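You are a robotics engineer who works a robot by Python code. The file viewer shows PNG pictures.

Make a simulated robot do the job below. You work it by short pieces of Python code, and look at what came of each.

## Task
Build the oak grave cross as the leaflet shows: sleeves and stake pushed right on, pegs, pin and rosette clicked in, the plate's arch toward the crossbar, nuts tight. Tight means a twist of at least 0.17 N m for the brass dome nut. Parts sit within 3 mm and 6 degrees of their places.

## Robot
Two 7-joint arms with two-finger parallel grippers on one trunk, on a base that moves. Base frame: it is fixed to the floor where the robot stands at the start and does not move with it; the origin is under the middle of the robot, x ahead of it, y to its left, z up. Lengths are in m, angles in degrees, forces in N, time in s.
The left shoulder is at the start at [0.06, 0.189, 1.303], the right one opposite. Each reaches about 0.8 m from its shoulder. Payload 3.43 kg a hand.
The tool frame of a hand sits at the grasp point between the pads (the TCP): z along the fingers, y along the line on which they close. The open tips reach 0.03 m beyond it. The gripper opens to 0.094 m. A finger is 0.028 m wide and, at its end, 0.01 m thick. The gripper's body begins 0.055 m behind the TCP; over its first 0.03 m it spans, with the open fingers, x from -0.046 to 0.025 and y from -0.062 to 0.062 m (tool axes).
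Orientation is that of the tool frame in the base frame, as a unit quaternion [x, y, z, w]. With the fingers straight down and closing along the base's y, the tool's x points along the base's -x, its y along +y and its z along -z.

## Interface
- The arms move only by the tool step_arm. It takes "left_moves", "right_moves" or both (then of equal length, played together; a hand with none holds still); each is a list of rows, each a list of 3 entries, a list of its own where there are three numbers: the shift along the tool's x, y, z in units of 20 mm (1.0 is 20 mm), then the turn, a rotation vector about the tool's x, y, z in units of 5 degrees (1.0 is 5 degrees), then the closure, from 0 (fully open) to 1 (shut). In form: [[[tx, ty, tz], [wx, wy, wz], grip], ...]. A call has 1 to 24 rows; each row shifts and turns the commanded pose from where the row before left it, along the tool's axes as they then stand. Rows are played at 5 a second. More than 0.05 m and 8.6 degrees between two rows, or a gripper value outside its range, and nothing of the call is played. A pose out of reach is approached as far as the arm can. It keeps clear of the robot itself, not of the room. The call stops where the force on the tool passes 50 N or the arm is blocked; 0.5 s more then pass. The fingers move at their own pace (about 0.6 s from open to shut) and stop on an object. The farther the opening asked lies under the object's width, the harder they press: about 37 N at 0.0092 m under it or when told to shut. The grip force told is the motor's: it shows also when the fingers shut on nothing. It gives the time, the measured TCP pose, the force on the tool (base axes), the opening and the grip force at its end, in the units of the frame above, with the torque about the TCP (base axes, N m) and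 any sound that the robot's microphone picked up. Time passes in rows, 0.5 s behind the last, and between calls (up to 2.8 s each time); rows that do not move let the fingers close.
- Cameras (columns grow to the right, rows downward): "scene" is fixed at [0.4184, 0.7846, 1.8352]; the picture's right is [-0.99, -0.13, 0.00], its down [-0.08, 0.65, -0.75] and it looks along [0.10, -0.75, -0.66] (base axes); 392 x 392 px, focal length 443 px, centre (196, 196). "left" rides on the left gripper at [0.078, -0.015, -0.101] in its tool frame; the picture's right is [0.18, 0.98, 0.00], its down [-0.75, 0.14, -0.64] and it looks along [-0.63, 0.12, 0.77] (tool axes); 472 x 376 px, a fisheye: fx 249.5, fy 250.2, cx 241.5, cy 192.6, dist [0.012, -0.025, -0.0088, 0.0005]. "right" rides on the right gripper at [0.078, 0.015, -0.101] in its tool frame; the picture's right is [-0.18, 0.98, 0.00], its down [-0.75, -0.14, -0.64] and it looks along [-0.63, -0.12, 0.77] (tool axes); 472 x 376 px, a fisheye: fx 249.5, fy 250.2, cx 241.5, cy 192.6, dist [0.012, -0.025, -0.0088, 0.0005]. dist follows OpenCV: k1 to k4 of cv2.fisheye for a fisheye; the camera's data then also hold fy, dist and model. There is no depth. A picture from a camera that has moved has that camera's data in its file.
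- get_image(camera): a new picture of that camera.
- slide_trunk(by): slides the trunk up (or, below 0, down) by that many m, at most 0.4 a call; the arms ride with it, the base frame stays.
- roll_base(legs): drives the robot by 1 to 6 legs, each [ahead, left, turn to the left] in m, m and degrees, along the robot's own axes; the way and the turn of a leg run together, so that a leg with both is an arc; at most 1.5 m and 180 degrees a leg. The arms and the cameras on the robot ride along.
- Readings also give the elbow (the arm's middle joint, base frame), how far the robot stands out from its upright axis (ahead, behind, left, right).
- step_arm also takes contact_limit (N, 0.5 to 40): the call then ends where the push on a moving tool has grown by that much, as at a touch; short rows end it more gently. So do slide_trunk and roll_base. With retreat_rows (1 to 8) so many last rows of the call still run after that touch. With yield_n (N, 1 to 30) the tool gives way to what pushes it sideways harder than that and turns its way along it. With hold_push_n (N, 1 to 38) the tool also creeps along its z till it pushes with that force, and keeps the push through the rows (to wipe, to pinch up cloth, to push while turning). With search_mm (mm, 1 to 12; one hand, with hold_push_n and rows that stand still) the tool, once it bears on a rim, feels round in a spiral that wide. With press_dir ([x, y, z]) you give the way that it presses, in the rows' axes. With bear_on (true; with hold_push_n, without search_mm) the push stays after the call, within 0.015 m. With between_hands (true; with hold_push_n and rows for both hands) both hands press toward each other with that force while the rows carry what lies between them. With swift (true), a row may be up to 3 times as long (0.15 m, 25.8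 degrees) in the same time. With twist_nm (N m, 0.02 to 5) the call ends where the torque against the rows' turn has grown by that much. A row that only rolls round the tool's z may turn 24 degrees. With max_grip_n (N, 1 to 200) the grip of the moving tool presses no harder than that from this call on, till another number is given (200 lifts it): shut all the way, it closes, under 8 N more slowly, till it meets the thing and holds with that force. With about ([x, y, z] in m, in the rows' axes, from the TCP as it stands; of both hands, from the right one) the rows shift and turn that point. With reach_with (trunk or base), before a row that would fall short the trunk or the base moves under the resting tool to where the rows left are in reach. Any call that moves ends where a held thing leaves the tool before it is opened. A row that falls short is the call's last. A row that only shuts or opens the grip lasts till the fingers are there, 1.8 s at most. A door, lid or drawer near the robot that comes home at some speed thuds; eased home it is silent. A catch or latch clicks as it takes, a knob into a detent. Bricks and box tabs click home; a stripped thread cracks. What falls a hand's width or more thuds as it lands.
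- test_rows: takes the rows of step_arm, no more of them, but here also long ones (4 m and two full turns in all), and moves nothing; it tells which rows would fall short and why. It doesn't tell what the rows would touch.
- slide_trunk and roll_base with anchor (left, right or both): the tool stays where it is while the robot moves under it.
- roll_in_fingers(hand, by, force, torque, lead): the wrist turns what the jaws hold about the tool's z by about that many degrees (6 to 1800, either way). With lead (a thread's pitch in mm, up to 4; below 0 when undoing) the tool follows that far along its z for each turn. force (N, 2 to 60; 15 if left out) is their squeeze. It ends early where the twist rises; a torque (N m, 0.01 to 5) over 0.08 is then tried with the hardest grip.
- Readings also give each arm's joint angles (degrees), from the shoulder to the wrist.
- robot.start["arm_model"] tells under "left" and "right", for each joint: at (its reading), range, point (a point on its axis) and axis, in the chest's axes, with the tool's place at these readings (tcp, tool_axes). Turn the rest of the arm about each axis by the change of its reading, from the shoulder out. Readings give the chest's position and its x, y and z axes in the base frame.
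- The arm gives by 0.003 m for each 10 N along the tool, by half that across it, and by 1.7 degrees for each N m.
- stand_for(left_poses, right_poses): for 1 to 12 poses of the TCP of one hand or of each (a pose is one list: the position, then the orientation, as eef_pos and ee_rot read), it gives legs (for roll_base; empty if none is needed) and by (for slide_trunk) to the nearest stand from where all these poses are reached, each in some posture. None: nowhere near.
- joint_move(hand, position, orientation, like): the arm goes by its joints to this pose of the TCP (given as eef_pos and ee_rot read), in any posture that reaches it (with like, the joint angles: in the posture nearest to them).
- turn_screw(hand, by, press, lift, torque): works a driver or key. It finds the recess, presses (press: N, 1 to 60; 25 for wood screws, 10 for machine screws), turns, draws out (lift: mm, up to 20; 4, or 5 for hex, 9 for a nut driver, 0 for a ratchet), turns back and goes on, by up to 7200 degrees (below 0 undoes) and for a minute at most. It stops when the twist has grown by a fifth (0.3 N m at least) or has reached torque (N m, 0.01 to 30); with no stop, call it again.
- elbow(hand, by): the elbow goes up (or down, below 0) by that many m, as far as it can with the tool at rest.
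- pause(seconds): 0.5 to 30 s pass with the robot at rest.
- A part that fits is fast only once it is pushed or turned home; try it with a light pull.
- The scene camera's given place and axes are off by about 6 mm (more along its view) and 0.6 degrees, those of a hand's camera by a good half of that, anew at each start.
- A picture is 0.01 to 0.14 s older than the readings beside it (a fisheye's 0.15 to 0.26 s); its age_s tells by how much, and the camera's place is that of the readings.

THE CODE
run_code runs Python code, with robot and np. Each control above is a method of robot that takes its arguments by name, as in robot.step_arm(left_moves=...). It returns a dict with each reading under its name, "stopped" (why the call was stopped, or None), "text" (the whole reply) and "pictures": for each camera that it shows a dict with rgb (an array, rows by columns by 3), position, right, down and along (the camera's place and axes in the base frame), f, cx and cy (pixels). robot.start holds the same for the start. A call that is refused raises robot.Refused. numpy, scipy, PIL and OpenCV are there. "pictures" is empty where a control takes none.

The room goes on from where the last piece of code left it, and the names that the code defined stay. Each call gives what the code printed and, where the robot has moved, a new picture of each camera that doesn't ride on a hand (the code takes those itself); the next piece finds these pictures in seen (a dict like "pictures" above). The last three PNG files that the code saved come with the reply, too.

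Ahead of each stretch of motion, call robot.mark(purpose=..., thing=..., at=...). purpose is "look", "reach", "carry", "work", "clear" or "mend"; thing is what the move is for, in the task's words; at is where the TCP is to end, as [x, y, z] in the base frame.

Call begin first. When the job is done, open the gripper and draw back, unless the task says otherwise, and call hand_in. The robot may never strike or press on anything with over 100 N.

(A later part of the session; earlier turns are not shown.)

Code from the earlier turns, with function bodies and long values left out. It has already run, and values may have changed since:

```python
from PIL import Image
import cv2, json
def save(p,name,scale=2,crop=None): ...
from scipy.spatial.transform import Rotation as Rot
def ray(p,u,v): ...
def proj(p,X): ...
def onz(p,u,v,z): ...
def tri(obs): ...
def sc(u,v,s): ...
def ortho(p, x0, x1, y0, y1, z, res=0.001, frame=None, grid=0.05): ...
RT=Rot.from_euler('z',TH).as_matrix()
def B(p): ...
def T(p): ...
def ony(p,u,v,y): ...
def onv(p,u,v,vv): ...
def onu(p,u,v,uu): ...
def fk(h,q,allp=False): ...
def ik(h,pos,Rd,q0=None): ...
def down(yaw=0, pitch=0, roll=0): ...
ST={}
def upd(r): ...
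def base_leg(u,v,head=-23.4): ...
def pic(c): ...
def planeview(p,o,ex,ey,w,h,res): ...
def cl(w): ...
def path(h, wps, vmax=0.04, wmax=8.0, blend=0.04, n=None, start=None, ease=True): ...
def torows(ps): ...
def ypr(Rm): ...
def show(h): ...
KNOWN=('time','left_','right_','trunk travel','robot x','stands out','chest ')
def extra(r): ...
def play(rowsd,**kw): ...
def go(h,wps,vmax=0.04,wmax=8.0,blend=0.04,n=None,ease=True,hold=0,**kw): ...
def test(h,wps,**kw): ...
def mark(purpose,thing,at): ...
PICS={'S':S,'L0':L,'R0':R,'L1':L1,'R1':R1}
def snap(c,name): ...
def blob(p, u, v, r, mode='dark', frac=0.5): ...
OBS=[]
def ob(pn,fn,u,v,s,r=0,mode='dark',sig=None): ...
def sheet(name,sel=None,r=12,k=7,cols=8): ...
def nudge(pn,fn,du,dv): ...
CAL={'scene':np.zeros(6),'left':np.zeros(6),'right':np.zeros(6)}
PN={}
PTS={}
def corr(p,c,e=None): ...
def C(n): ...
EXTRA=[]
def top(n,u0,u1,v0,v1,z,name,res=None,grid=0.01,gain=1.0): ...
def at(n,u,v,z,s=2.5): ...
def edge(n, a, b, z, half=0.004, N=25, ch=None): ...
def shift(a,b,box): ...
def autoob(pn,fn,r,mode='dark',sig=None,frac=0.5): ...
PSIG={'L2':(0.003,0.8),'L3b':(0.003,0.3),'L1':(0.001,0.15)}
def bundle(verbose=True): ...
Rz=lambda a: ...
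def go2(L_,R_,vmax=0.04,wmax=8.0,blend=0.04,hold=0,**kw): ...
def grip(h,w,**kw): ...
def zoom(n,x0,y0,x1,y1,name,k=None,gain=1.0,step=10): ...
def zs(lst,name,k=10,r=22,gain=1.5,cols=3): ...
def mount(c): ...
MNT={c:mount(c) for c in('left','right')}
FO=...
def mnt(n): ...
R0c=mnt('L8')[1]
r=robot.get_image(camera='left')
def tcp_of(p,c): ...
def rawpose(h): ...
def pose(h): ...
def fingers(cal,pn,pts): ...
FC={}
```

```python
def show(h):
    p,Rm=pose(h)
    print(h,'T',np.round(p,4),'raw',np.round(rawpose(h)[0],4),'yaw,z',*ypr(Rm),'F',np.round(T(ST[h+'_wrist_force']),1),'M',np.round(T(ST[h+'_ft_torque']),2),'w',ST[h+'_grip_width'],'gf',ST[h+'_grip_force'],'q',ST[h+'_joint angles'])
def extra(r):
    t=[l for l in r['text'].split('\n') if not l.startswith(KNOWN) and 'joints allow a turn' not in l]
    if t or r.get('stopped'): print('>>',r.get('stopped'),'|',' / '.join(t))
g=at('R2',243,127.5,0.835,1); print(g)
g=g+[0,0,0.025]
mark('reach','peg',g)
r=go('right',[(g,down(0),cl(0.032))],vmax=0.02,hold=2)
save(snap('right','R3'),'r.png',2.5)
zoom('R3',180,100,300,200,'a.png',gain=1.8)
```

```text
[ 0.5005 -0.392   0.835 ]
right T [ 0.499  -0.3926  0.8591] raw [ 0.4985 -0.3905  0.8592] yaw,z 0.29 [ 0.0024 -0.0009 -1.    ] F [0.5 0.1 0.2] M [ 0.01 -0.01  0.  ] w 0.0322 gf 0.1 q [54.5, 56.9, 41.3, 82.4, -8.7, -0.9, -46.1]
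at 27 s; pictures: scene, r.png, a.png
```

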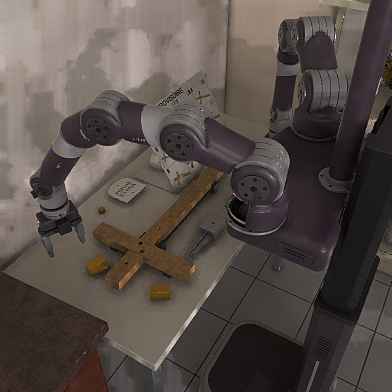

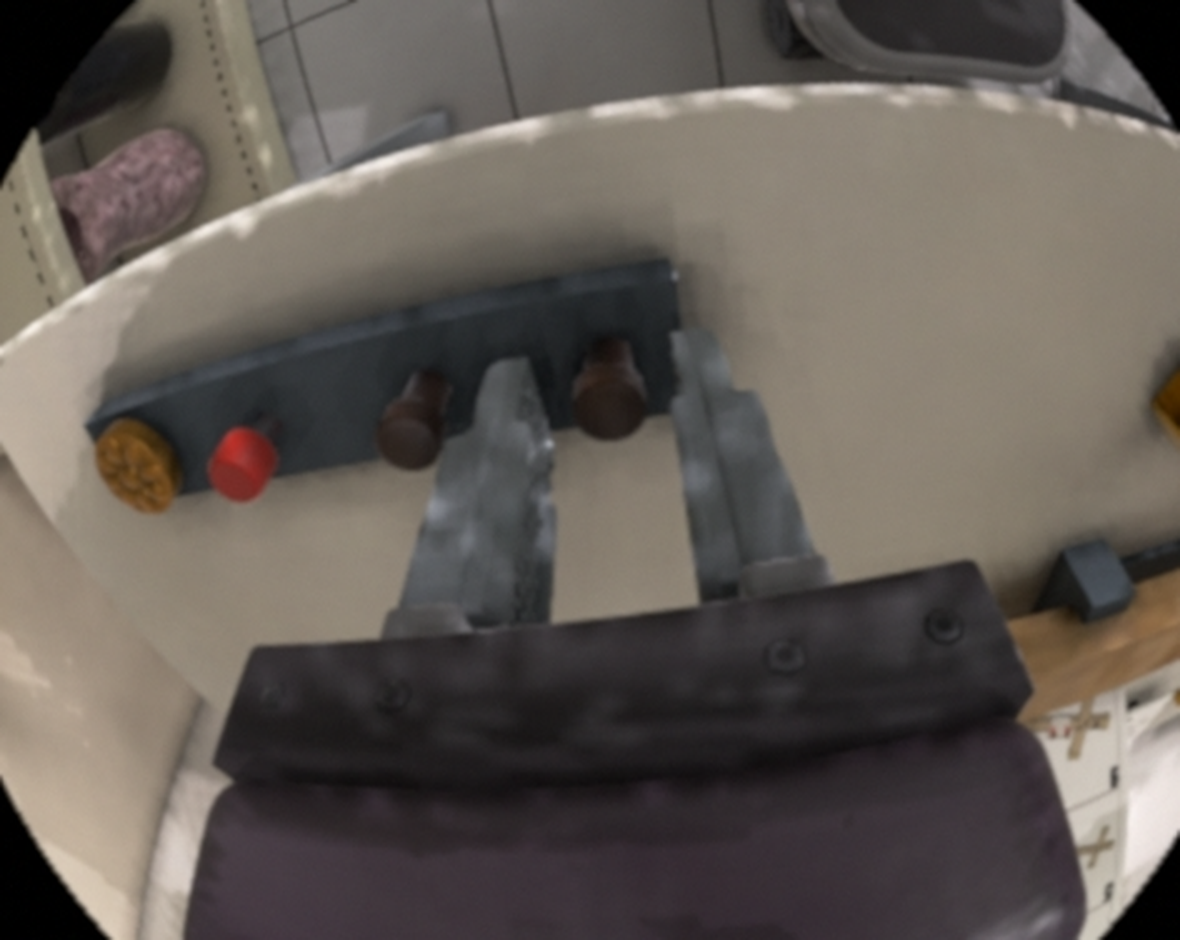

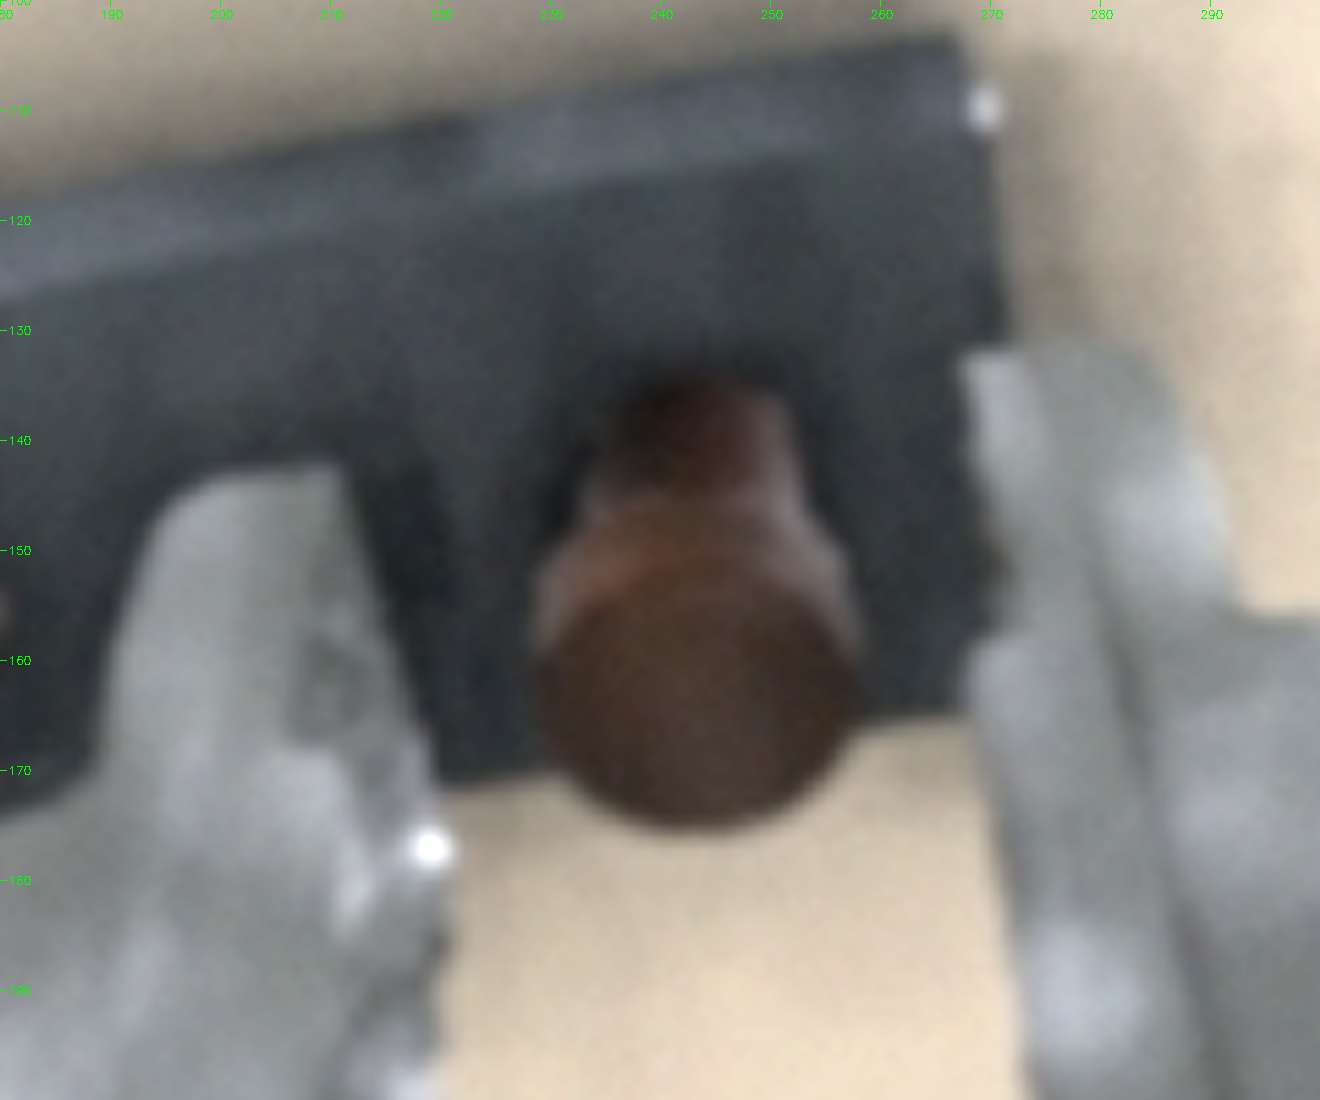

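```python
ob('R3','peg1',243.3,164.2,1,sig=.4); ob('R3','peg2',163.5,176.0,1,sig=.7); ob('R3','rpin',93.5,190.5,1,sig=.8)
FO['right']+=[(1,-.0322,210.8,142.2),(1,.0322,267.2,132.0)]; FC.clear()
bundle(['peg1','peg2','rpin'])
def intool(n,u,v,z): return onz(corr(MNT[PICS[n]['cam']],CAL[PICS[n]['cam']]),u,v,z)
for z in (0.022,0.024,0.026): print(z,intool('R3',243.3,164.2,z),np.linalg.norm(intool('R3',228.8,165,z)-intool('R3',257.8,162.5,z)),intool('R3',241.8,152.8,z))
for z in (0.028,0.03,0.032): print(z,intool('R3',241,145,z))
for z in (0.045,0.05,0.055): print(z,intool('R3',241,134.5,z))
```

```text
scene [0.  0.  0.2] [ 0.02 -0.09 -0.12] sd [3.4 3.5 3.1] [0.14 0.13 0.15]
left [ 1.2 -1.9 -1.8] [ 0.05  0.02 -0.1 ] sd [0.4 0.4 0.5] [0.13 0.1  0.12]
right [-1.3 -2.5  1.3] [-0.34 -0.03  0.15] sd [0.5 0.5 0.7] [0.16 0.18 0.19]
peg1 [ 0.5009 -0.3926  0.8341] sd [1.2 0.8 2.3] {'R2': [-0.4, 0.2], 'R1': [0.5, 0.4], 'R0': [0.1, 0.4], 'S': [-0.3, 0.4], 'R3': [0.0, -0.2]}
peg2 [ 0.4999 -0.4436  0.8348] sd [0.8 1.1 1.8] {'R2': [0.1, -0.1], 'R1': [-0.3, -0.4], 'R0': [0.0, 0.1], 'S': [0.1, -0.2], 'R3': [0.0, 0.3]}
rpin [ 0.4982 -0.4983  0.8396] sd [0.7 1.2 1.4] {'R2': [0.1, -0.6], 'R1': [-0.3, 0.1], 'R0': [-0.0, 0.2], 'S': [0.1, -0.2], 'R3': [0.3, 0.9]}
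pose noise {'L0': [-0.0, 0.1, 0.1, 0.0, -0.0, 0.1], 'L1': [-0.8, -0.4, -0.0, -0.0, 0.1, 0.0], 'L2': [-0.7, -1.6, 0.1, -0.3, -0.3, 0.1], 'L3b': [0.4, 0.1, 2.3, -0.0, 0.1, -0.1], 'L5': [-0.2, 0.2, 0.1, -0.0, -0.0, -0.1], 'L6': [0.3, -0.1, 0.1, -0.0, -0.0, 0.0], 'L7': [-0.6, -0.6, -1.0, 0.0, 0.1, -0.1], 'L8': [0.1, -0.0, -0.0, -0.0, -0.0, 0.0], 'R0': [0.2, 0.1, 0.1, 0.0, -0.1, 0.0], 'R1': [-0.0, -0.1, 0.0, -0.0, 0.0, -0.0], 'R2': [-0.2, -0.1, -0.2, 0.0, 0.0, -0.0], 'R3': [0.1, 0.1, 0.0, -0.0, 0.0, 0.1]}
cost 31.838504286214583 134
0.022 [0.0001 0.0002 0.022 ] 0.016872913028162916 [0.0078 0.0008 0.022 ]
0.024 [-0.0012 -0.0001  0.024 ] 0.017153125154521526 [0.0066 0.0005 0.024 ]
0.026 [-0.0026 -0.0003  0.026 ] 0.017433337280880146 [0.0054 0.0003 0.026 ]
0.028 [0.0095 0.0006 0.028 ]
0.03 [0.0084 0.0004 0.03  ]
0.032 [0.0073 0.0002 0.032 ]
0.045 [0.0077 0.0003 0.045 ]
0.05 [ 0.0052 -0.0002  0.05  ]
0.055 [ 0.0027 -0.0007  0.055 ]
at 27 s; pictures: none, as the robot has not moved
```

```python
grip('right',None)
p0,R0=pose('right')
tgt=np.array([0.6582,0.2155,0.921])
wp=[(p0+[0,0,0.075],R0,1.0),(np.array([0.64,0.17,0.955]),down(0),1.0),(tgt,down(0),1.0)]
test('right',wp)
mark('carry','peg',[0.6582,0.2155,0.884])
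r=go('right',wp,hold=2)
save(snap('right','R4'),'r.png',2.5); save(snap('left','L9'),'l.png',2.5)
zoom('R4',180,90,300,190,'a.png',gain=1.5)
```

```text
right T [ 0.4986 -0.3927  0.8592] raw [ 0.498  -0.3906  0.8593] yaw,z 0.29 [ 0.0016 -0.0004 -1.    ] F [0.1 0.8 0.8] M [0.02 0.05 0.  ] w 0.0157 gf 37.1 q [54.5, 56.8, 41.5, 82.2, -8.7, -0.7, -46.2]
every row is in reach
right T [0.6617 0.2151 0.9208] raw [0.6611 0.2178 0.9205] yaw,z -0.18 [ 0.0002 -0.0081 -1.    ] F [ 0.5 -0.1 -0.7] M [-0.03 -0.03  0.02] w 0.0157 gf 37.2 q [-45.3, 73.2, 11.1, 62.3, -0.5, 33.6, 46.0]
at 33 s; pictures: scene, r.png, l.png, a.png
```

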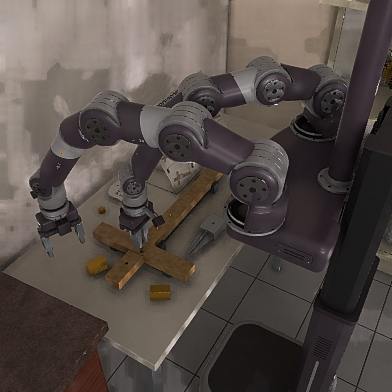

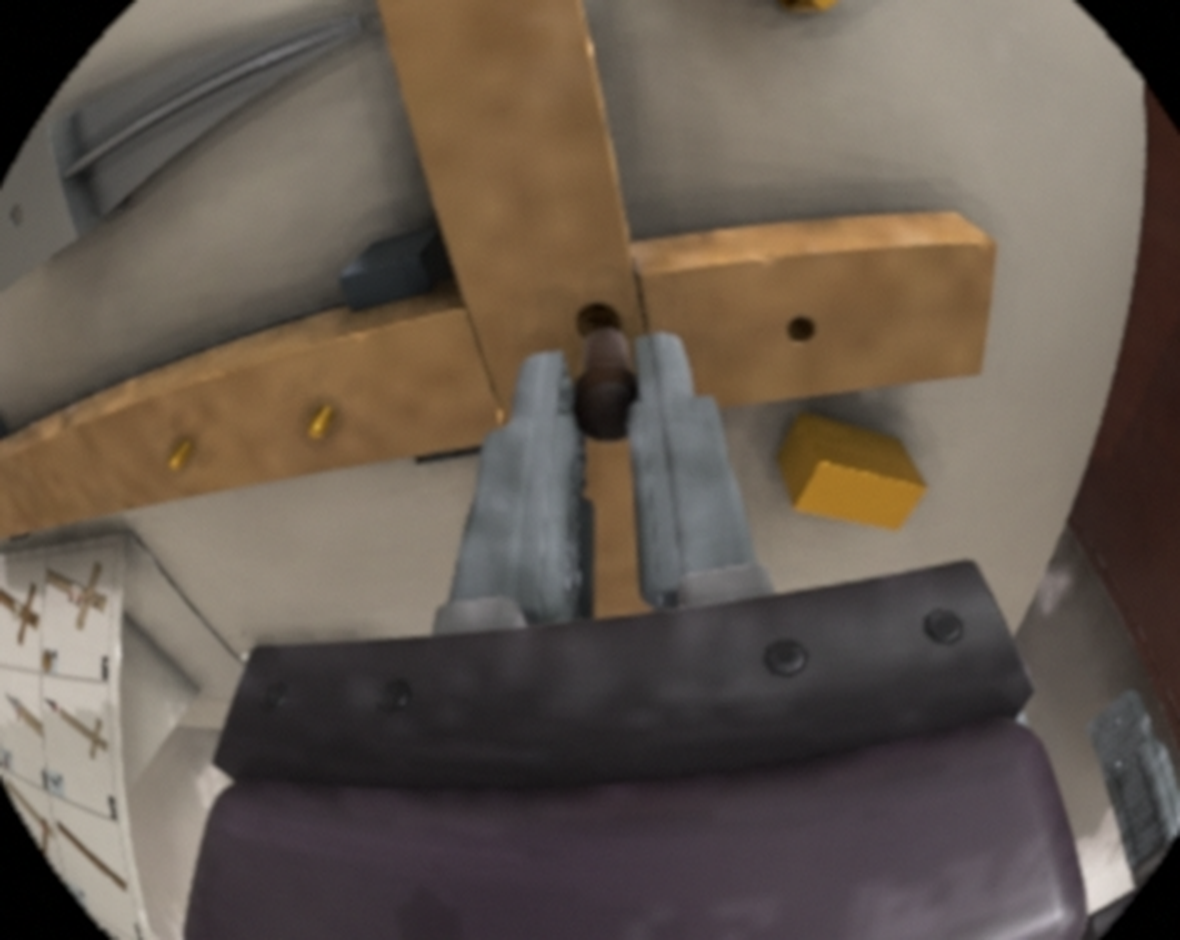

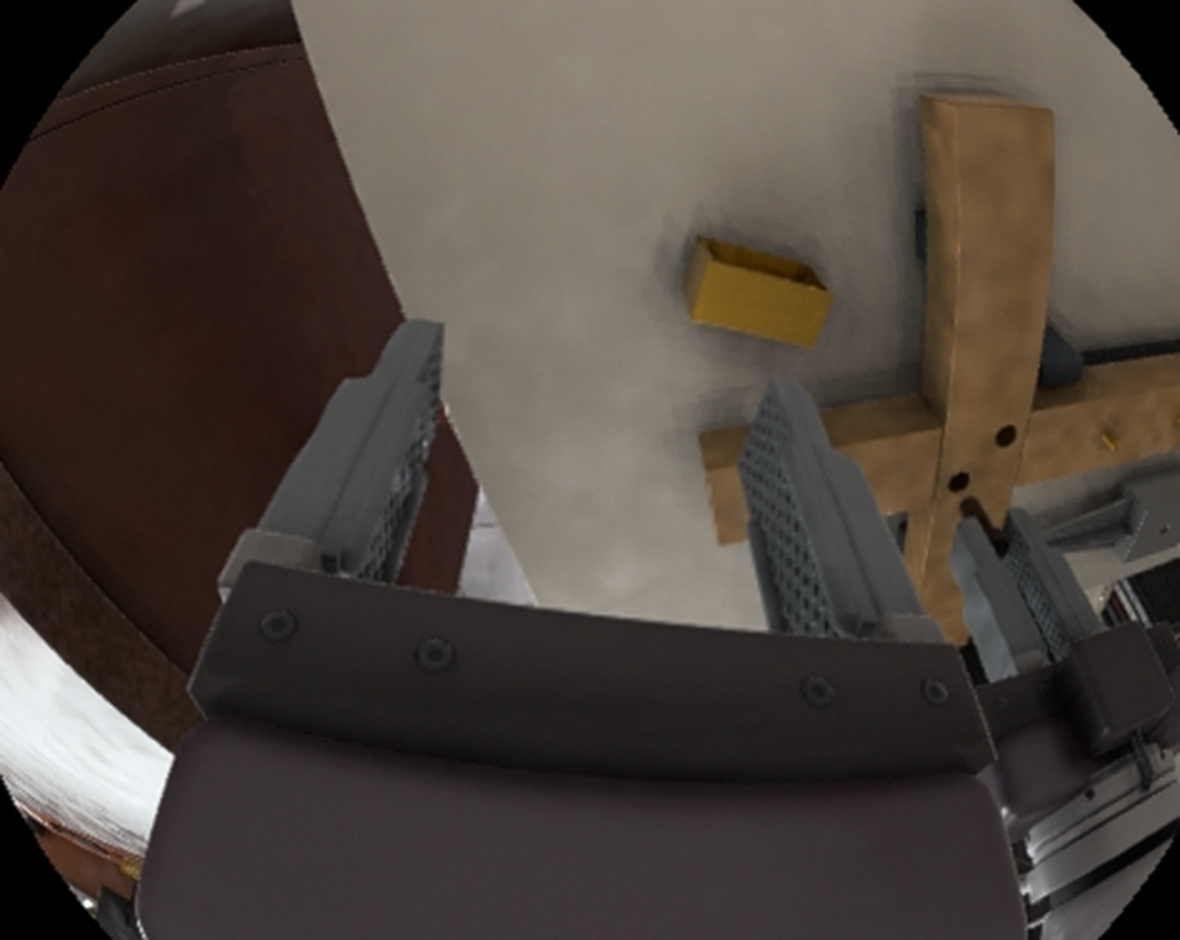

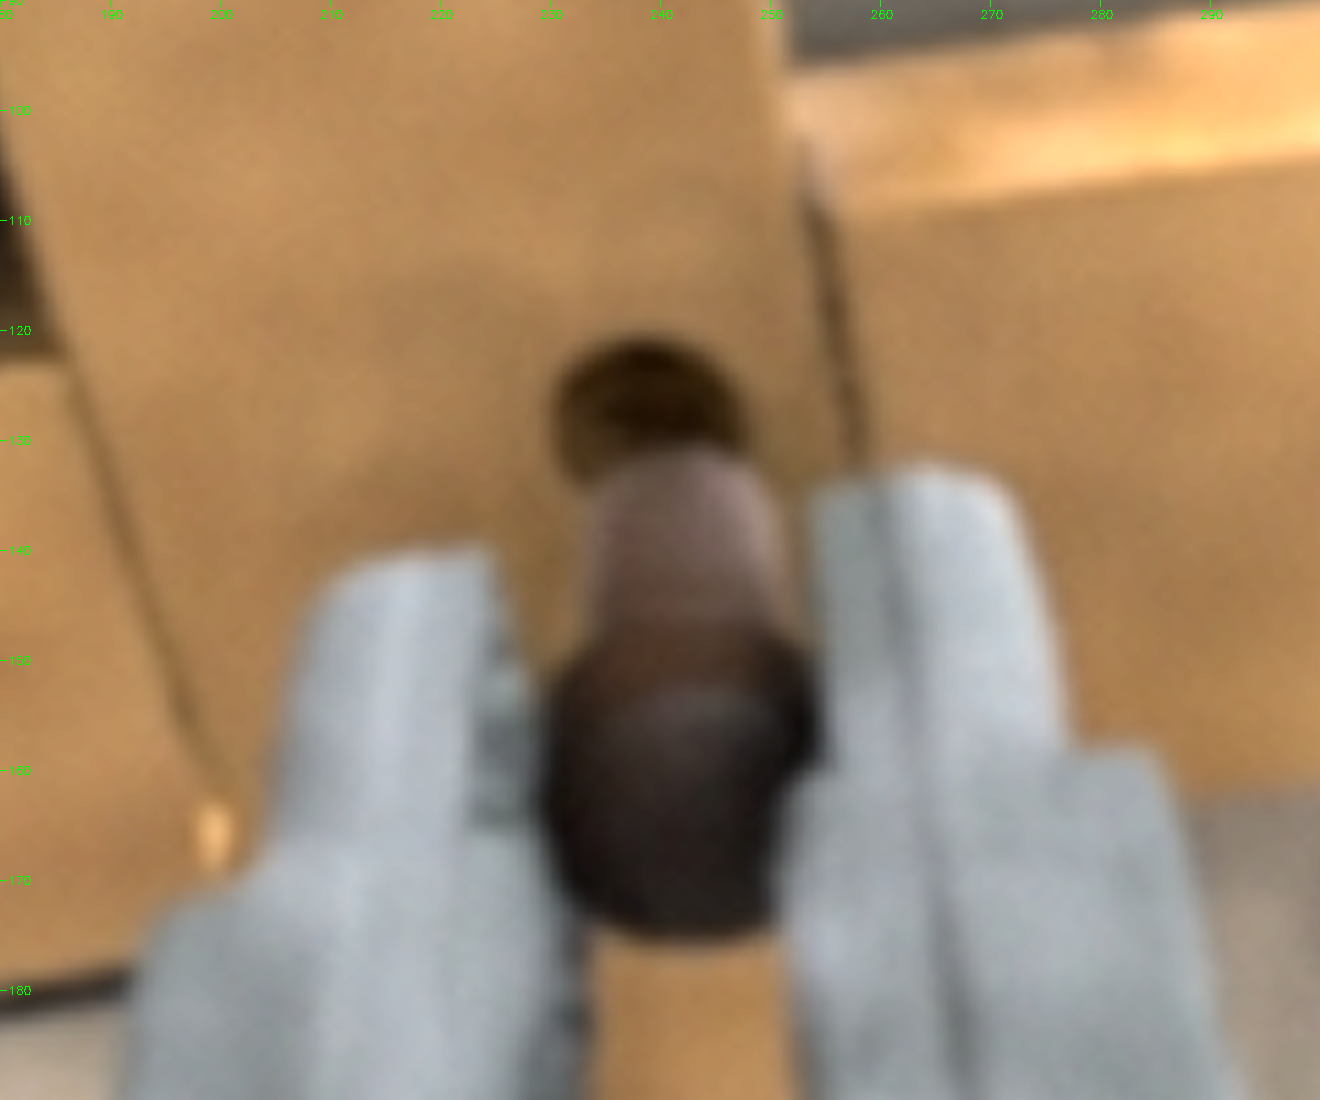

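```python
autoob('R4','ros',9); ob('R4','cA',238.8,128.6,1,sig=.6); autoob('R4','stk',4); autoob('L9','cA',7); autoob('L9','cB',7)
ob('R4','he1',997,243,2.5,sig=1); ob('R4','he2',982,374,2.5,sig=1)
FO['right']+=[(1,-.0157,224.3,139.3),(1,.0157,253.5,134.3)]; FC.clear()
bundle(['ros','cA','cB','stk','he1','he2'])
zoom('L9',370,180,430,240,'a.png',gain=1.8,step=5)
def tcp(n):
    p,Rm=tcp_of(PICS[n],PICS[n]['cam']); e=PN.get(n,np.zeros(6)); return p+T(e[:3]),Rot.from_rotvec(T(e[3:])).as_matrix()@Rm
print(tcp('R4')[0])
for z in (0.052,0.056,0.06,0.064): print(z,intool('R4',241.2,130.3,z))
tp,tR=tcp('R4')
for z in (0.052,0.056,0.06,0.064): print(z,proj(C('L9'),B(tp+tR@[-0.0015,0,z])),tp+tR@[-0.0015,0,z])
```

```text
scene [ 0.1 -0.5  0.6] [ 0.02 -0.09 -0.08] sd [3.4 3.5 3.1] [0.14 0.13 0.15]
left [ 1.1 -1.9 -1.9] [ 0.01  0.04 -0.13] sd [0.4 0.4 0.5] [0.12 0.1  0.11]
right [-1.7 -2.4  1.1] [-0.31  0.14  0.22] sd [0.4 0.4 0.6] [0.16 0.15 0.14]
cA [0.659  0.2149 0.8518] sd [0.4 0.4 0.7] {'L8': [0.1, 0.0], 'L7': [-0.0, 0.2], 'R4': [0.3, -0.9], 'L9': [0.1, 0.0]}
cB [0.6827 0.1908 0.8515] sd [0.4 0.5 0.7] {'L8': [-0.0, -0.1], 'L7': [-0.0, 0.0], 'L9': [0.0, 0.1]}
he1 [0.6477 0.3426 0.8517] sd [0.6 0.8 0.9] {'L6': [-0.0, 0.2], 'L1': [0.4, -0.1], 'L8': [0.2, -0.1], 'R4': [-0.1, -0.3]}
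he2 [0.6969 0.3427 0.8515] sd [0.6 0.6 0.8] {'L6': [0.2, 0.1], 'L1': [-0.2, 0.5], 'L7': [-0.0, -0.3], 'L8': [-0.1, 0.1], 'R4': [-0.4, 0.1]}
ros [0.6716 0.2754 0.8518] sd [0.4 0.4 0.7] {'S': [0.5, -0.2], 'L0': [-0.1, -0.1], 'L1': [-0.0, 0.0], 'L2': [-0.1, -0.1], 'L6': [-0.3, 0.1], 'L7': [0.0, -0.1], 'R4': [0.3, -0.0]}
stk [ 0.5435 -0.0094  0.8356] sd [0.7 0.8 0.9] {'S': [-0.1, 0.1], 'L0': [-0.2, -0.1], 'L2': [-0.0, -0.0], 'L8': [0.1, 0.3], 'R4': [0.2, 0.0]}
pose noise {'L2': [-0.6, -1.9, -0.2, -0.3, -0.2, 0.1], 'L3b': [0.5, -0.2, 2.4, -0.0, 0.1, -0.1], 'L5': [-0.1, 0.0, 0.1, -0.0, 0.0, -0.0], 'L6': [0.6, -0.2, 0.0, -0.0, -0.1, 0.0], 'L7': [-0.1, -0.8, -1.0, 0.0, 0.1, -0.1], 'L8': [0.2, -0.2, -0.0, -0.0, -0.0, 0.1], 'L9': [-0.1, -0.1, 0.2, -0.1, 0.1, -0.0], 'R0': [0.2, 0.0, 0.2, 0.0, -0.1, 0.0], 'R1': [-0.1, -0.1, -0.0, -0.0, 0.0, -0.0], 'R2': [-0.2, -0.1, -0.3, 0.0, 0.0, -0.0], 'R3': [0.1, 0.2, 0.0, -0.0, -0.0, 0.1], 'R4': [-1.1, 2.4, -0.2, 0.1, 0.0, 0.0]}
cost 48.04003299653969 152
[0.6606 0.2175 0.9206]
0.052 [0.0073 0.0004 0.052 ]
0.056 [0.0054 0.0001 0.056 ]
0.06 [ 0.0035 -0.0003  0.06  ]
0.064 [ 0.0015 -0.0006  0.064 ]
0.052 [387.3817 199.8263] [0.6621 0.2172 0.8686]
0.056 [386.1014 197.6359] [0.6621 0.2172 0.8646]
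0.06 [384.8338 195.4841] [0.6621 0.2171 0.8606]
0.064 [383.5793 193.3701] [0.6621 0.2171 0.8566]
at 33 s; pictures: a.png
```

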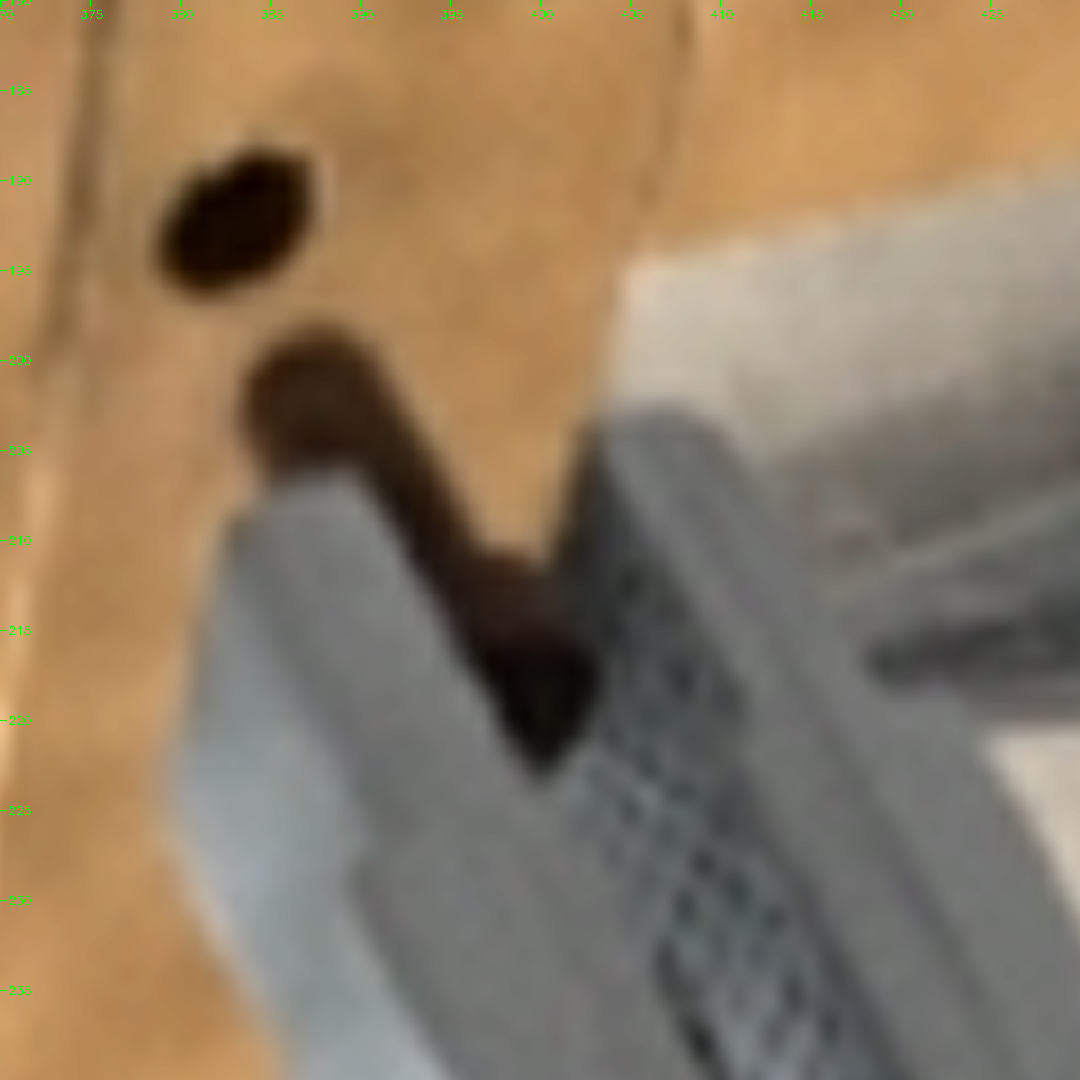

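```python
PSIG['R4']=(0.0015,0.15)
bundle(['cA','cB','ros'])
X,res=tri([(C('R4'),242,137.8),(C('L9'),387.7,202.3)]); X=T(X); tp,tR=tcp('R4')
print(X,res,tR.T@(X-tp),tp)
def circ(c,r,nrm=(0,0,1),N=40):
    n=np.array(nrm,float); n/=np.linalg.norm(n); a=np.cross(n,[1,0,0.01]); a/=np.linalg.norm(a); b=np.cross(n,a); t=np.linspace(0,2*np.pi,N)
    return np.asarray(c)+r*(np.cos(t)[:,None]*a+np.sin(t)[:,None]*b)
def overlay(n,x0,y0,x1,y1,curves,name=None,k=None,gain=1.5,step=10):
    k=k or int(min(1400/(x1-x0),1100/(y1-y0))); im=zoom(n,x0,y0,x1,y1,None,k,gain,step)
    for cu in curves:
        cu=np.asarray(cu,float); cu=np.concatenate([np.linspace(a,b,6) for a,b in zip(cu[:-1],cu[1:])])
        uv=(proj(C(n),cu@RT.T)-[x0,y0])*k; cv2.polylines(im,[np.round(uv*16).astype(np.int32)],False,(0,255,255),1,cv2.LINE_AA,4)
    if name: Image.fromarray(im).save(name)
    return im
cv=[circ(PTS['cA'],0.0068),circ(tp+tR@[-0.0012,0,0.024],0.0083),circ(tp+tR@[-0.0012,0,0.032],0.0083),circ(tp+tR@[-0.0012,0,0.055],0.006)]
a=overlay('R4',210,110,275,180,cv,k=10); b=overlay('L9',370,185,415,231,cv,k=15)
Image.fromarray(np.hstack([a[:690],b[:690]])).save('a.png')
```

```text
scene [ 0.1 -0.1  0.3] [ 0.02 -0.09 -0.11] sd [3.4 3.5 3.1] [0.14 0.13 0.15]
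left [ 1.2 -1.9 -1.8] [ 0.03  0.02 -0.09] sd [0.4 0.4 0.5] [0.13 0.1  0.11]
right [-1.5 -2.4  1.3] [-0.34  0.04  0.2 ] sd [0.4 0.4 0.7] [0.16 0.16 0.15]
cA [0.6588 0.2153 0.8514] sd [0.5 0.4 0.7] {'L8': [0.1, 0.0], 'L7': [0.0, 0.3], 'R4': [-0.2, -0.7], 'L9': [0.1, 0.0]}
cB [0.6825 0.1911 0.8512] sd [0.5 0.5 0.7] {'L8': [-0.1, -0.1], 'L7': [-0.1, 0.0], 'L9': [-0.0, 0.1]}
ros [0.6714 0.2758 0.8514] sd [0.4 0.4 0.7] {'S': [0.4, -0.2], 'L0': [0.0, -0.1], 'L1': [0.0, -0.0], 'L2': [-0.1, -0.1], 'L6': [-0.2, 0.1], 'L7': [0.0, -0.1], 'R4': [0.2, 0.1]}
pose noise {'L2': [-0.7, -1.7, -0.0, -0.3, -0.3, 0.0], 'L3b': [0.4, 0.0, 2.4, -0.0, 0.1, -0.1], 'L5': [-0.2, 0.1, 0.1, -0.0, 0.0, -0.1], 'L6': [0.4, -0.1, 0.0, -0.0, -0.1, 0.0], 'L7': [-0.4, -0.5, -1.1, -0.0, 0.1, -0.1], 'L8': [0.2, -0.1, -0.1, -0.0, -0.0, 0.0], 'L9': [-0.1, -0.0, 0.1, -0.0, 0.0, -0.0], 'R0': [0.2, 0.1, 0.1, 0.0, -0.1, 0.0], 'R1': [-0.1, -0.1, -0.0, -0.0, 0.0, -0.0], 'R2': [-0.2, -0.1, -0.2, 0.0, 0.0, -0.0], 'R3': [0.1, 0.2, 0.0, -0.0, -0.0, 0.1], 'R4': [-1.3, 3.3, -0.8, 0.1, -0.0, 0.0]}
cost 36.99672137143221 152
[0.6584 0.2174 0.8692] [[-0.7, 0.5], [-0.4, 0.1]] [ 0.0019 -0.0006  0.0508] [0.6603 0.2184 0.92  ]
at 33 s; pictures: a.png
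```

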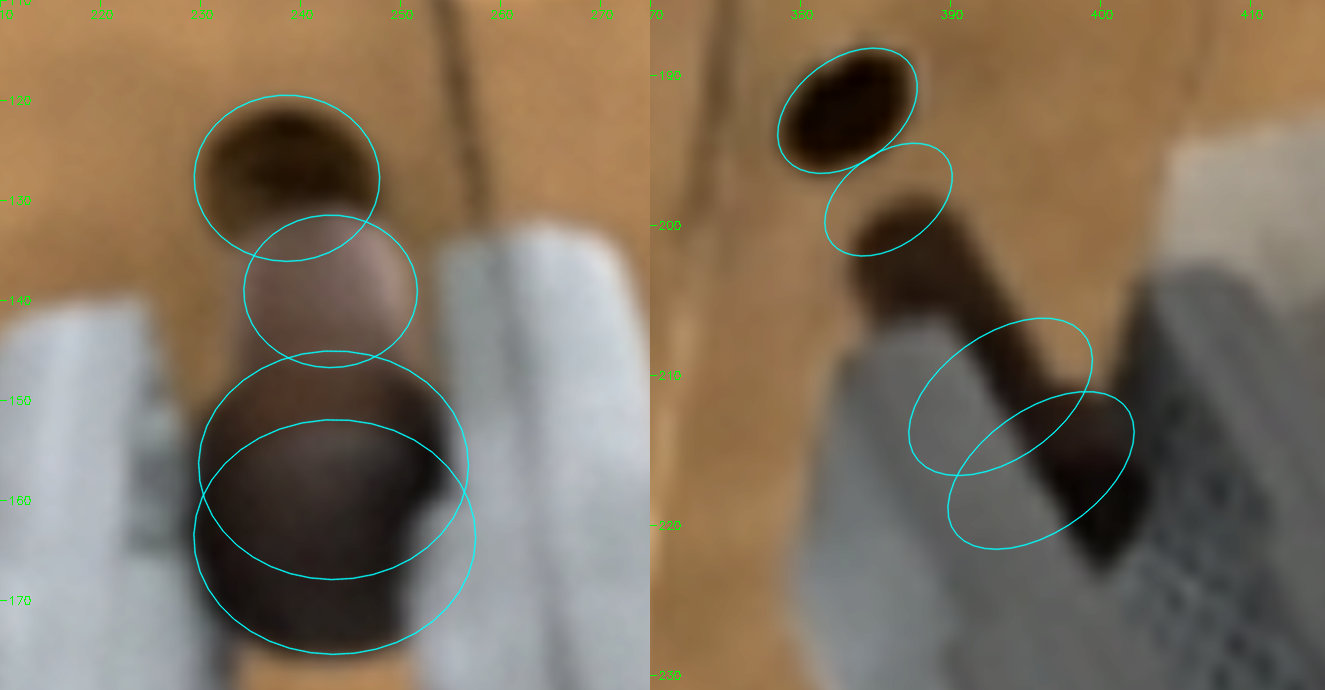

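```python
def fing(tp,tR,w):
    out=[]
    for s in(-1,1):
        y=s*(w/2+0.0008)
        out.append(np.array([tp+tR@np.array(p) for p in [(0.0137,y,0),(0.0137,y,0.03),(-0.0137,y,0.03),(-0.0137,y,0)]]))
    return out
cv=fing(tp,tR,0.0157)+[circ(PTS['cA'],0.0065)]
a=overlay('L9',365,180,435,250,cv,k=10)
PICS['S4']=snap('scene','S4'); b=overlay('S4',120,220,155,255,cv,k=20,step=5)
Image.fromarray(np.hstack([a,b])).save('a.png')
p=snap('right','R4b'); print(shift('R4','R4b',(100,60,400,180)),p['age_s'],PICS['R4']['age_s'],PICS['L9']['age_s'])
print([ (o[1],np.round(proj(C('R4'),B(PTS[o[1]]))-o[2:4],1)) for o in OBS if o[0]=='R4'])
```

```text
((-0.03205767476589472, 0.002593470511683904), 0.99401160091824) 0.228 0.228 0.226
[('ros', array([0.2, 0.1])), ('cA', array([-0.2, -0.7])), ('stk', array([0.1, 0.1])), ('he1', array([-0. , -0.2])), ('he2', array([-0.4,  0.4]))]
at 33 s; pictures: a.png
```

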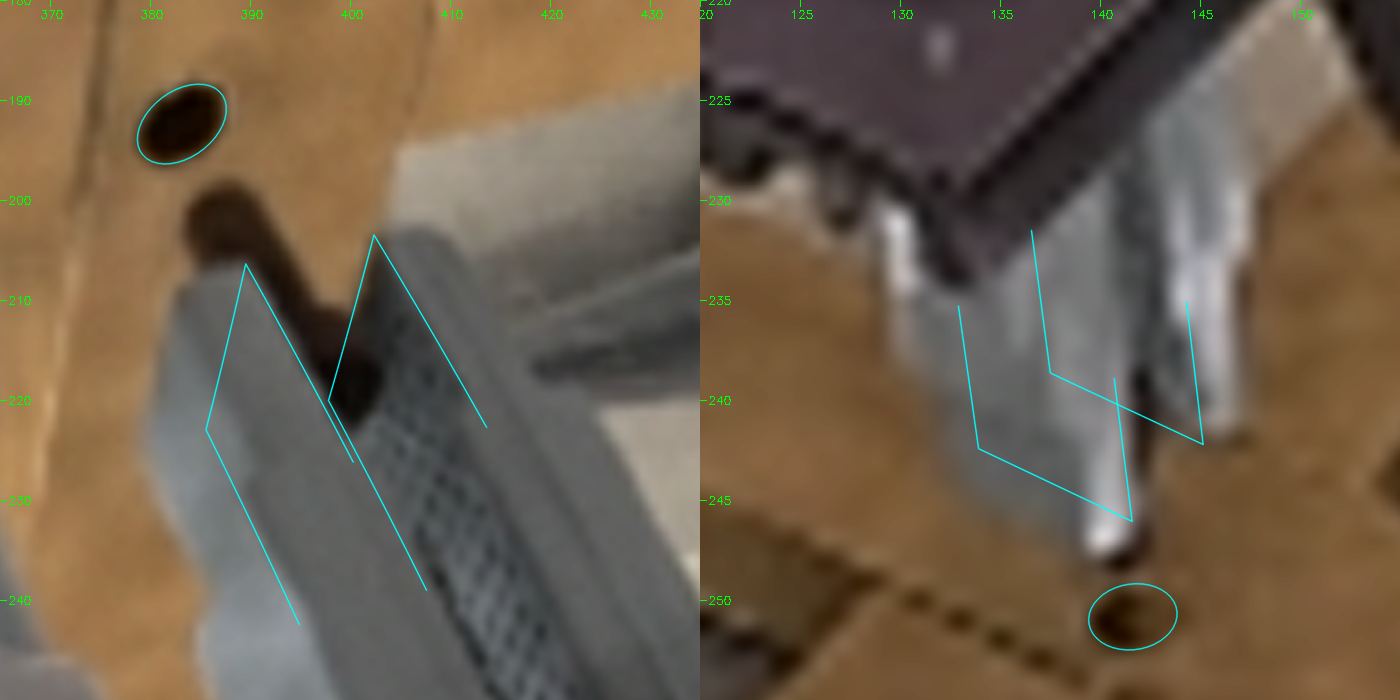

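```python
p0,R0=pose('right')
Rn=down(0); tipl=np.array([0.002,-0.0004,0.051])
base=p0+R0@tipl-Rn@tipl+np.array([0.0004,-0.0021,0])
mark('work','peg',base+[0,0,-0.039])
r=go('right',[(base+[0,0,-0.010],Rn,1.0),(base+[0,0,-0.040],Rn,1.0)],vmax=0.004,blend=0.001,ease=False,contact_limit=6)
save(snap('right','R5'),'r.png',2.5); snap('left','L10'); zoom('L10',365,170,435,240,'a.png',gain=1.6)
```

```text
>> stopped in row 11 (right hand): the force on the tool changed by as much as was asked; the commanded pose now lies on the row's line, as far along as the tool got | stopped in row 11 (right hand): the force on the tool changed by as much as was asked; the commanded pose now lies on the row's line, as far along as the tool got
right T [0.6612 0.212  0.8849] raw [0.661  0.215  0.8852] yaw,z -0.16 [ 0.0013  0.0023 -1.    ] F [ 0.6 -0.6 -0.9] M [-0.08  0.06 -0.03] w 0.0157 gf 37.2 q [-45.0, 78.9, 10.9, 57.9, 0.0, 32.1, 45.2]
at 36 s; pictures: scene, r.png, a.png
```

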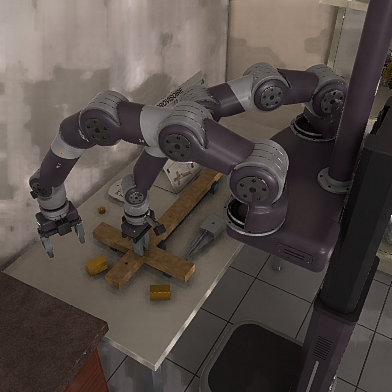

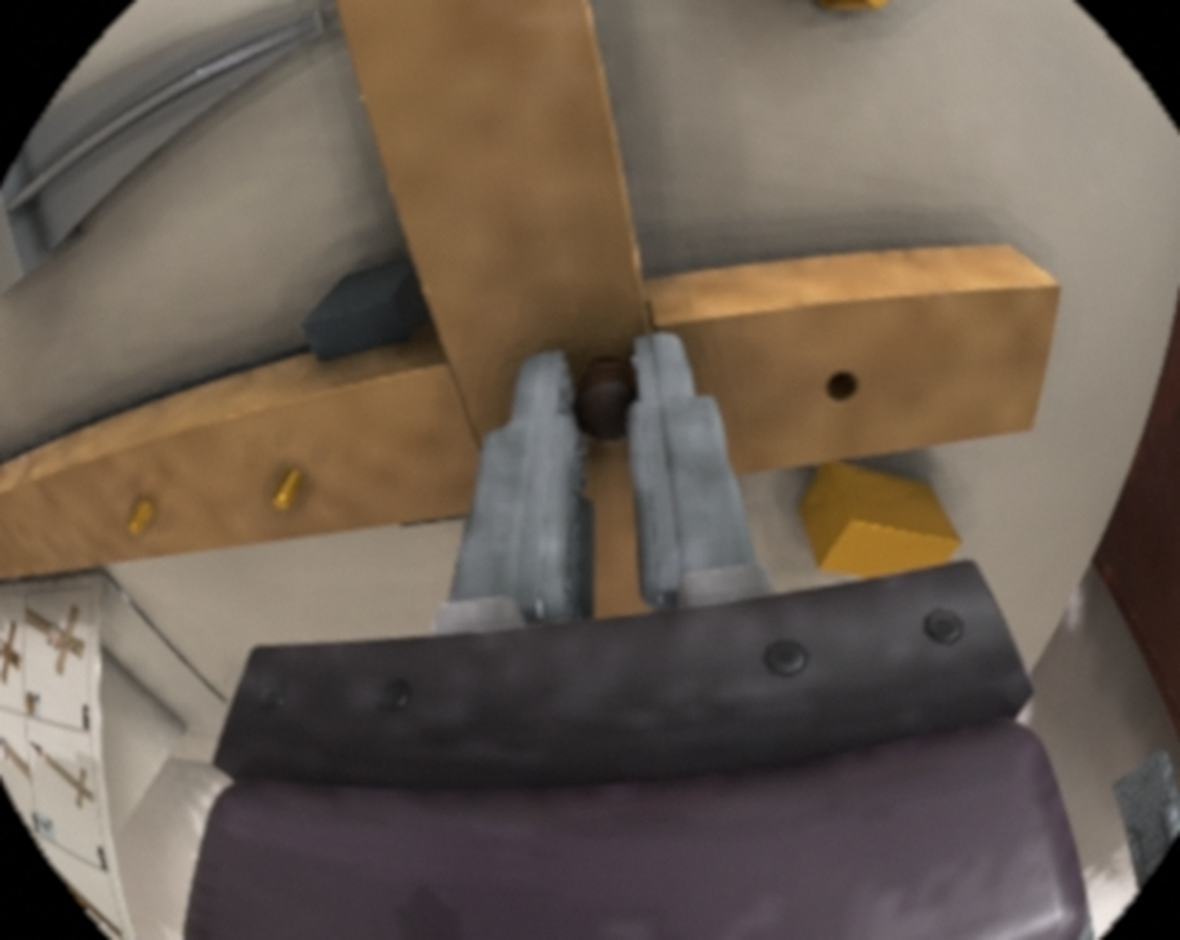

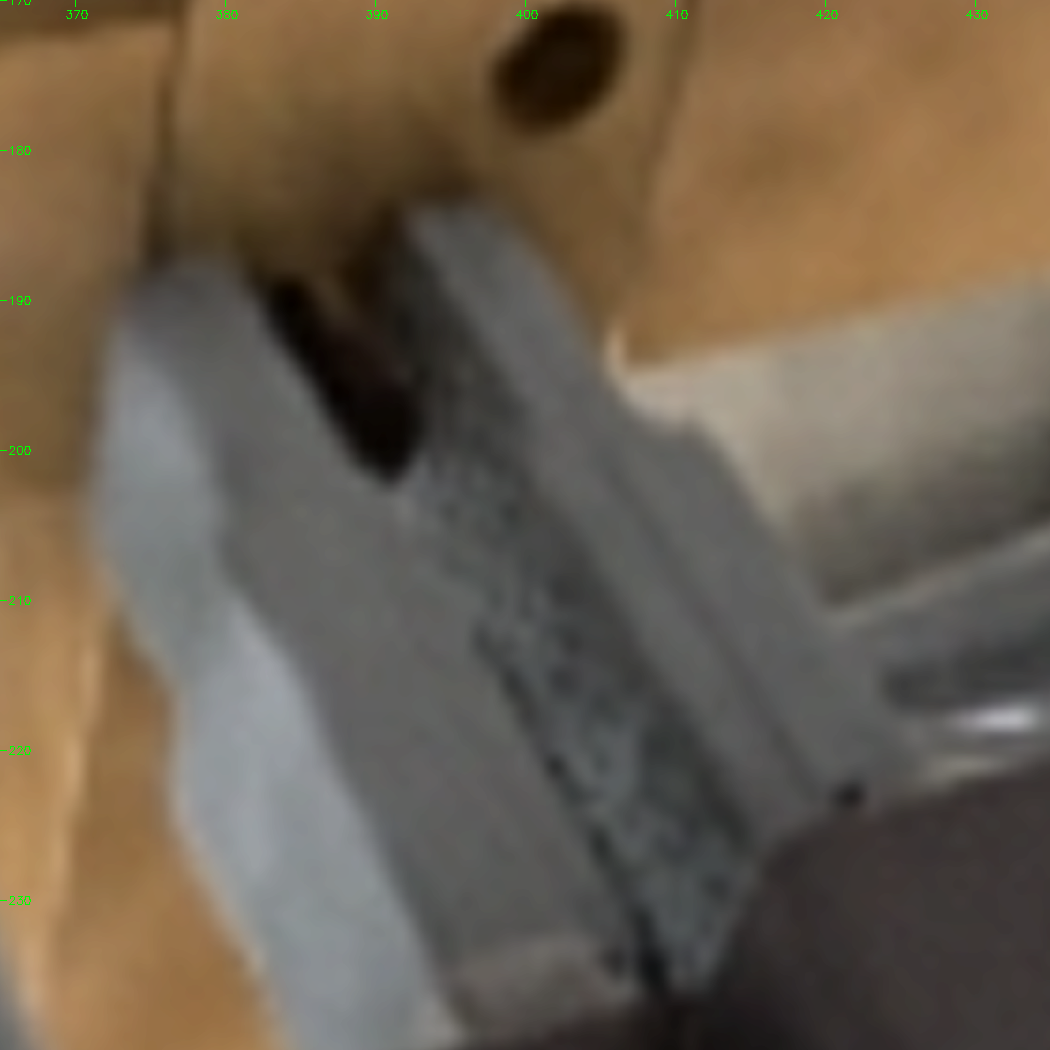

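```python
p0,R0=pose('right')
mark('work','peg',p0+[0,0,-0.004])
r=play({'right':[[[0,0,0],[0,0,0],1.0]]*6},hold_push_n=25)
print(r['text'])
save(snap('right','R6'),'r.png',2.5); snap('left','L11'); zoom('L11',365,170,435,240,'a.png',gain=1.6)
```

```text
right T [0.6618 0.2137 0.8818] raw [0.6608 0.2154 0.8808] yaw,z -0.24 [ 0.0009  0.0002 -1.    ] F [-4.  -3.5 25.2] M [-0.24  0.3   0.03] w 0.0157 gf 36.6 q [-44.9, 80.6, 10.3, 56.2, 0.1, 32.9, 45.0]
time: 37.2
left_eef_pos: [0.8741, 0.0196, 0.9671]
left_ee_rot: [0.915, -0.404, 0.002, 0.001]
left_wrist_force: [-0.7, -0.6, -0.6]
left_mean force: [-0.33, 0.33, -0.1]
left_ft_torque: [0.01, -0.04, -0.01]
left_grip_width: 0.0779
left_grip_force: 0.0
left_joint angles: [14.0, 66.7, 10.5, 67.0, 0.2, 35.6, 141.6]
left_elbow: [0.6901, 0.0516, 1.3694]
right_eef_pos: [0.692, -0.0647, 0.8808]
right_ee_rot: [0.204, 0.979, 0.001, 0.0]
right_wrist_force: [-5.1, -1.6, 25.2]
right_mean force: [-3.15, -0.9, 18.12]
right_ft_torque: [-0.1, 0.37, 0.03]
right_grip_width: 0.0157
right_grip_force: 36.6
right_joint angles: [-44.9, 80.6, 10.3, 56.2, 0.1, 32.9, 45.0]
right_elbow: [0.5256, -0.1305, 1.2952]
right joints allow a turn about the tool's z of: [120.0, -210.0]
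trunk travel left (down, up): [-0.878, 0.112]
robot x, y, heading: [0.2542, -0.0484, -23.2]
stands out: [0.642, 0.26, 0.364, 0.281]
chest position: [0.2548, -0.0487, 1.3059]
chest axes: [[0.9176, -0.3975, 0.0003], [0.3975, 0.9176, -0.0003], [-0.0002, 0.0004, 1.0]]
at 37 s; pictures: scene, r.png, a.png
```

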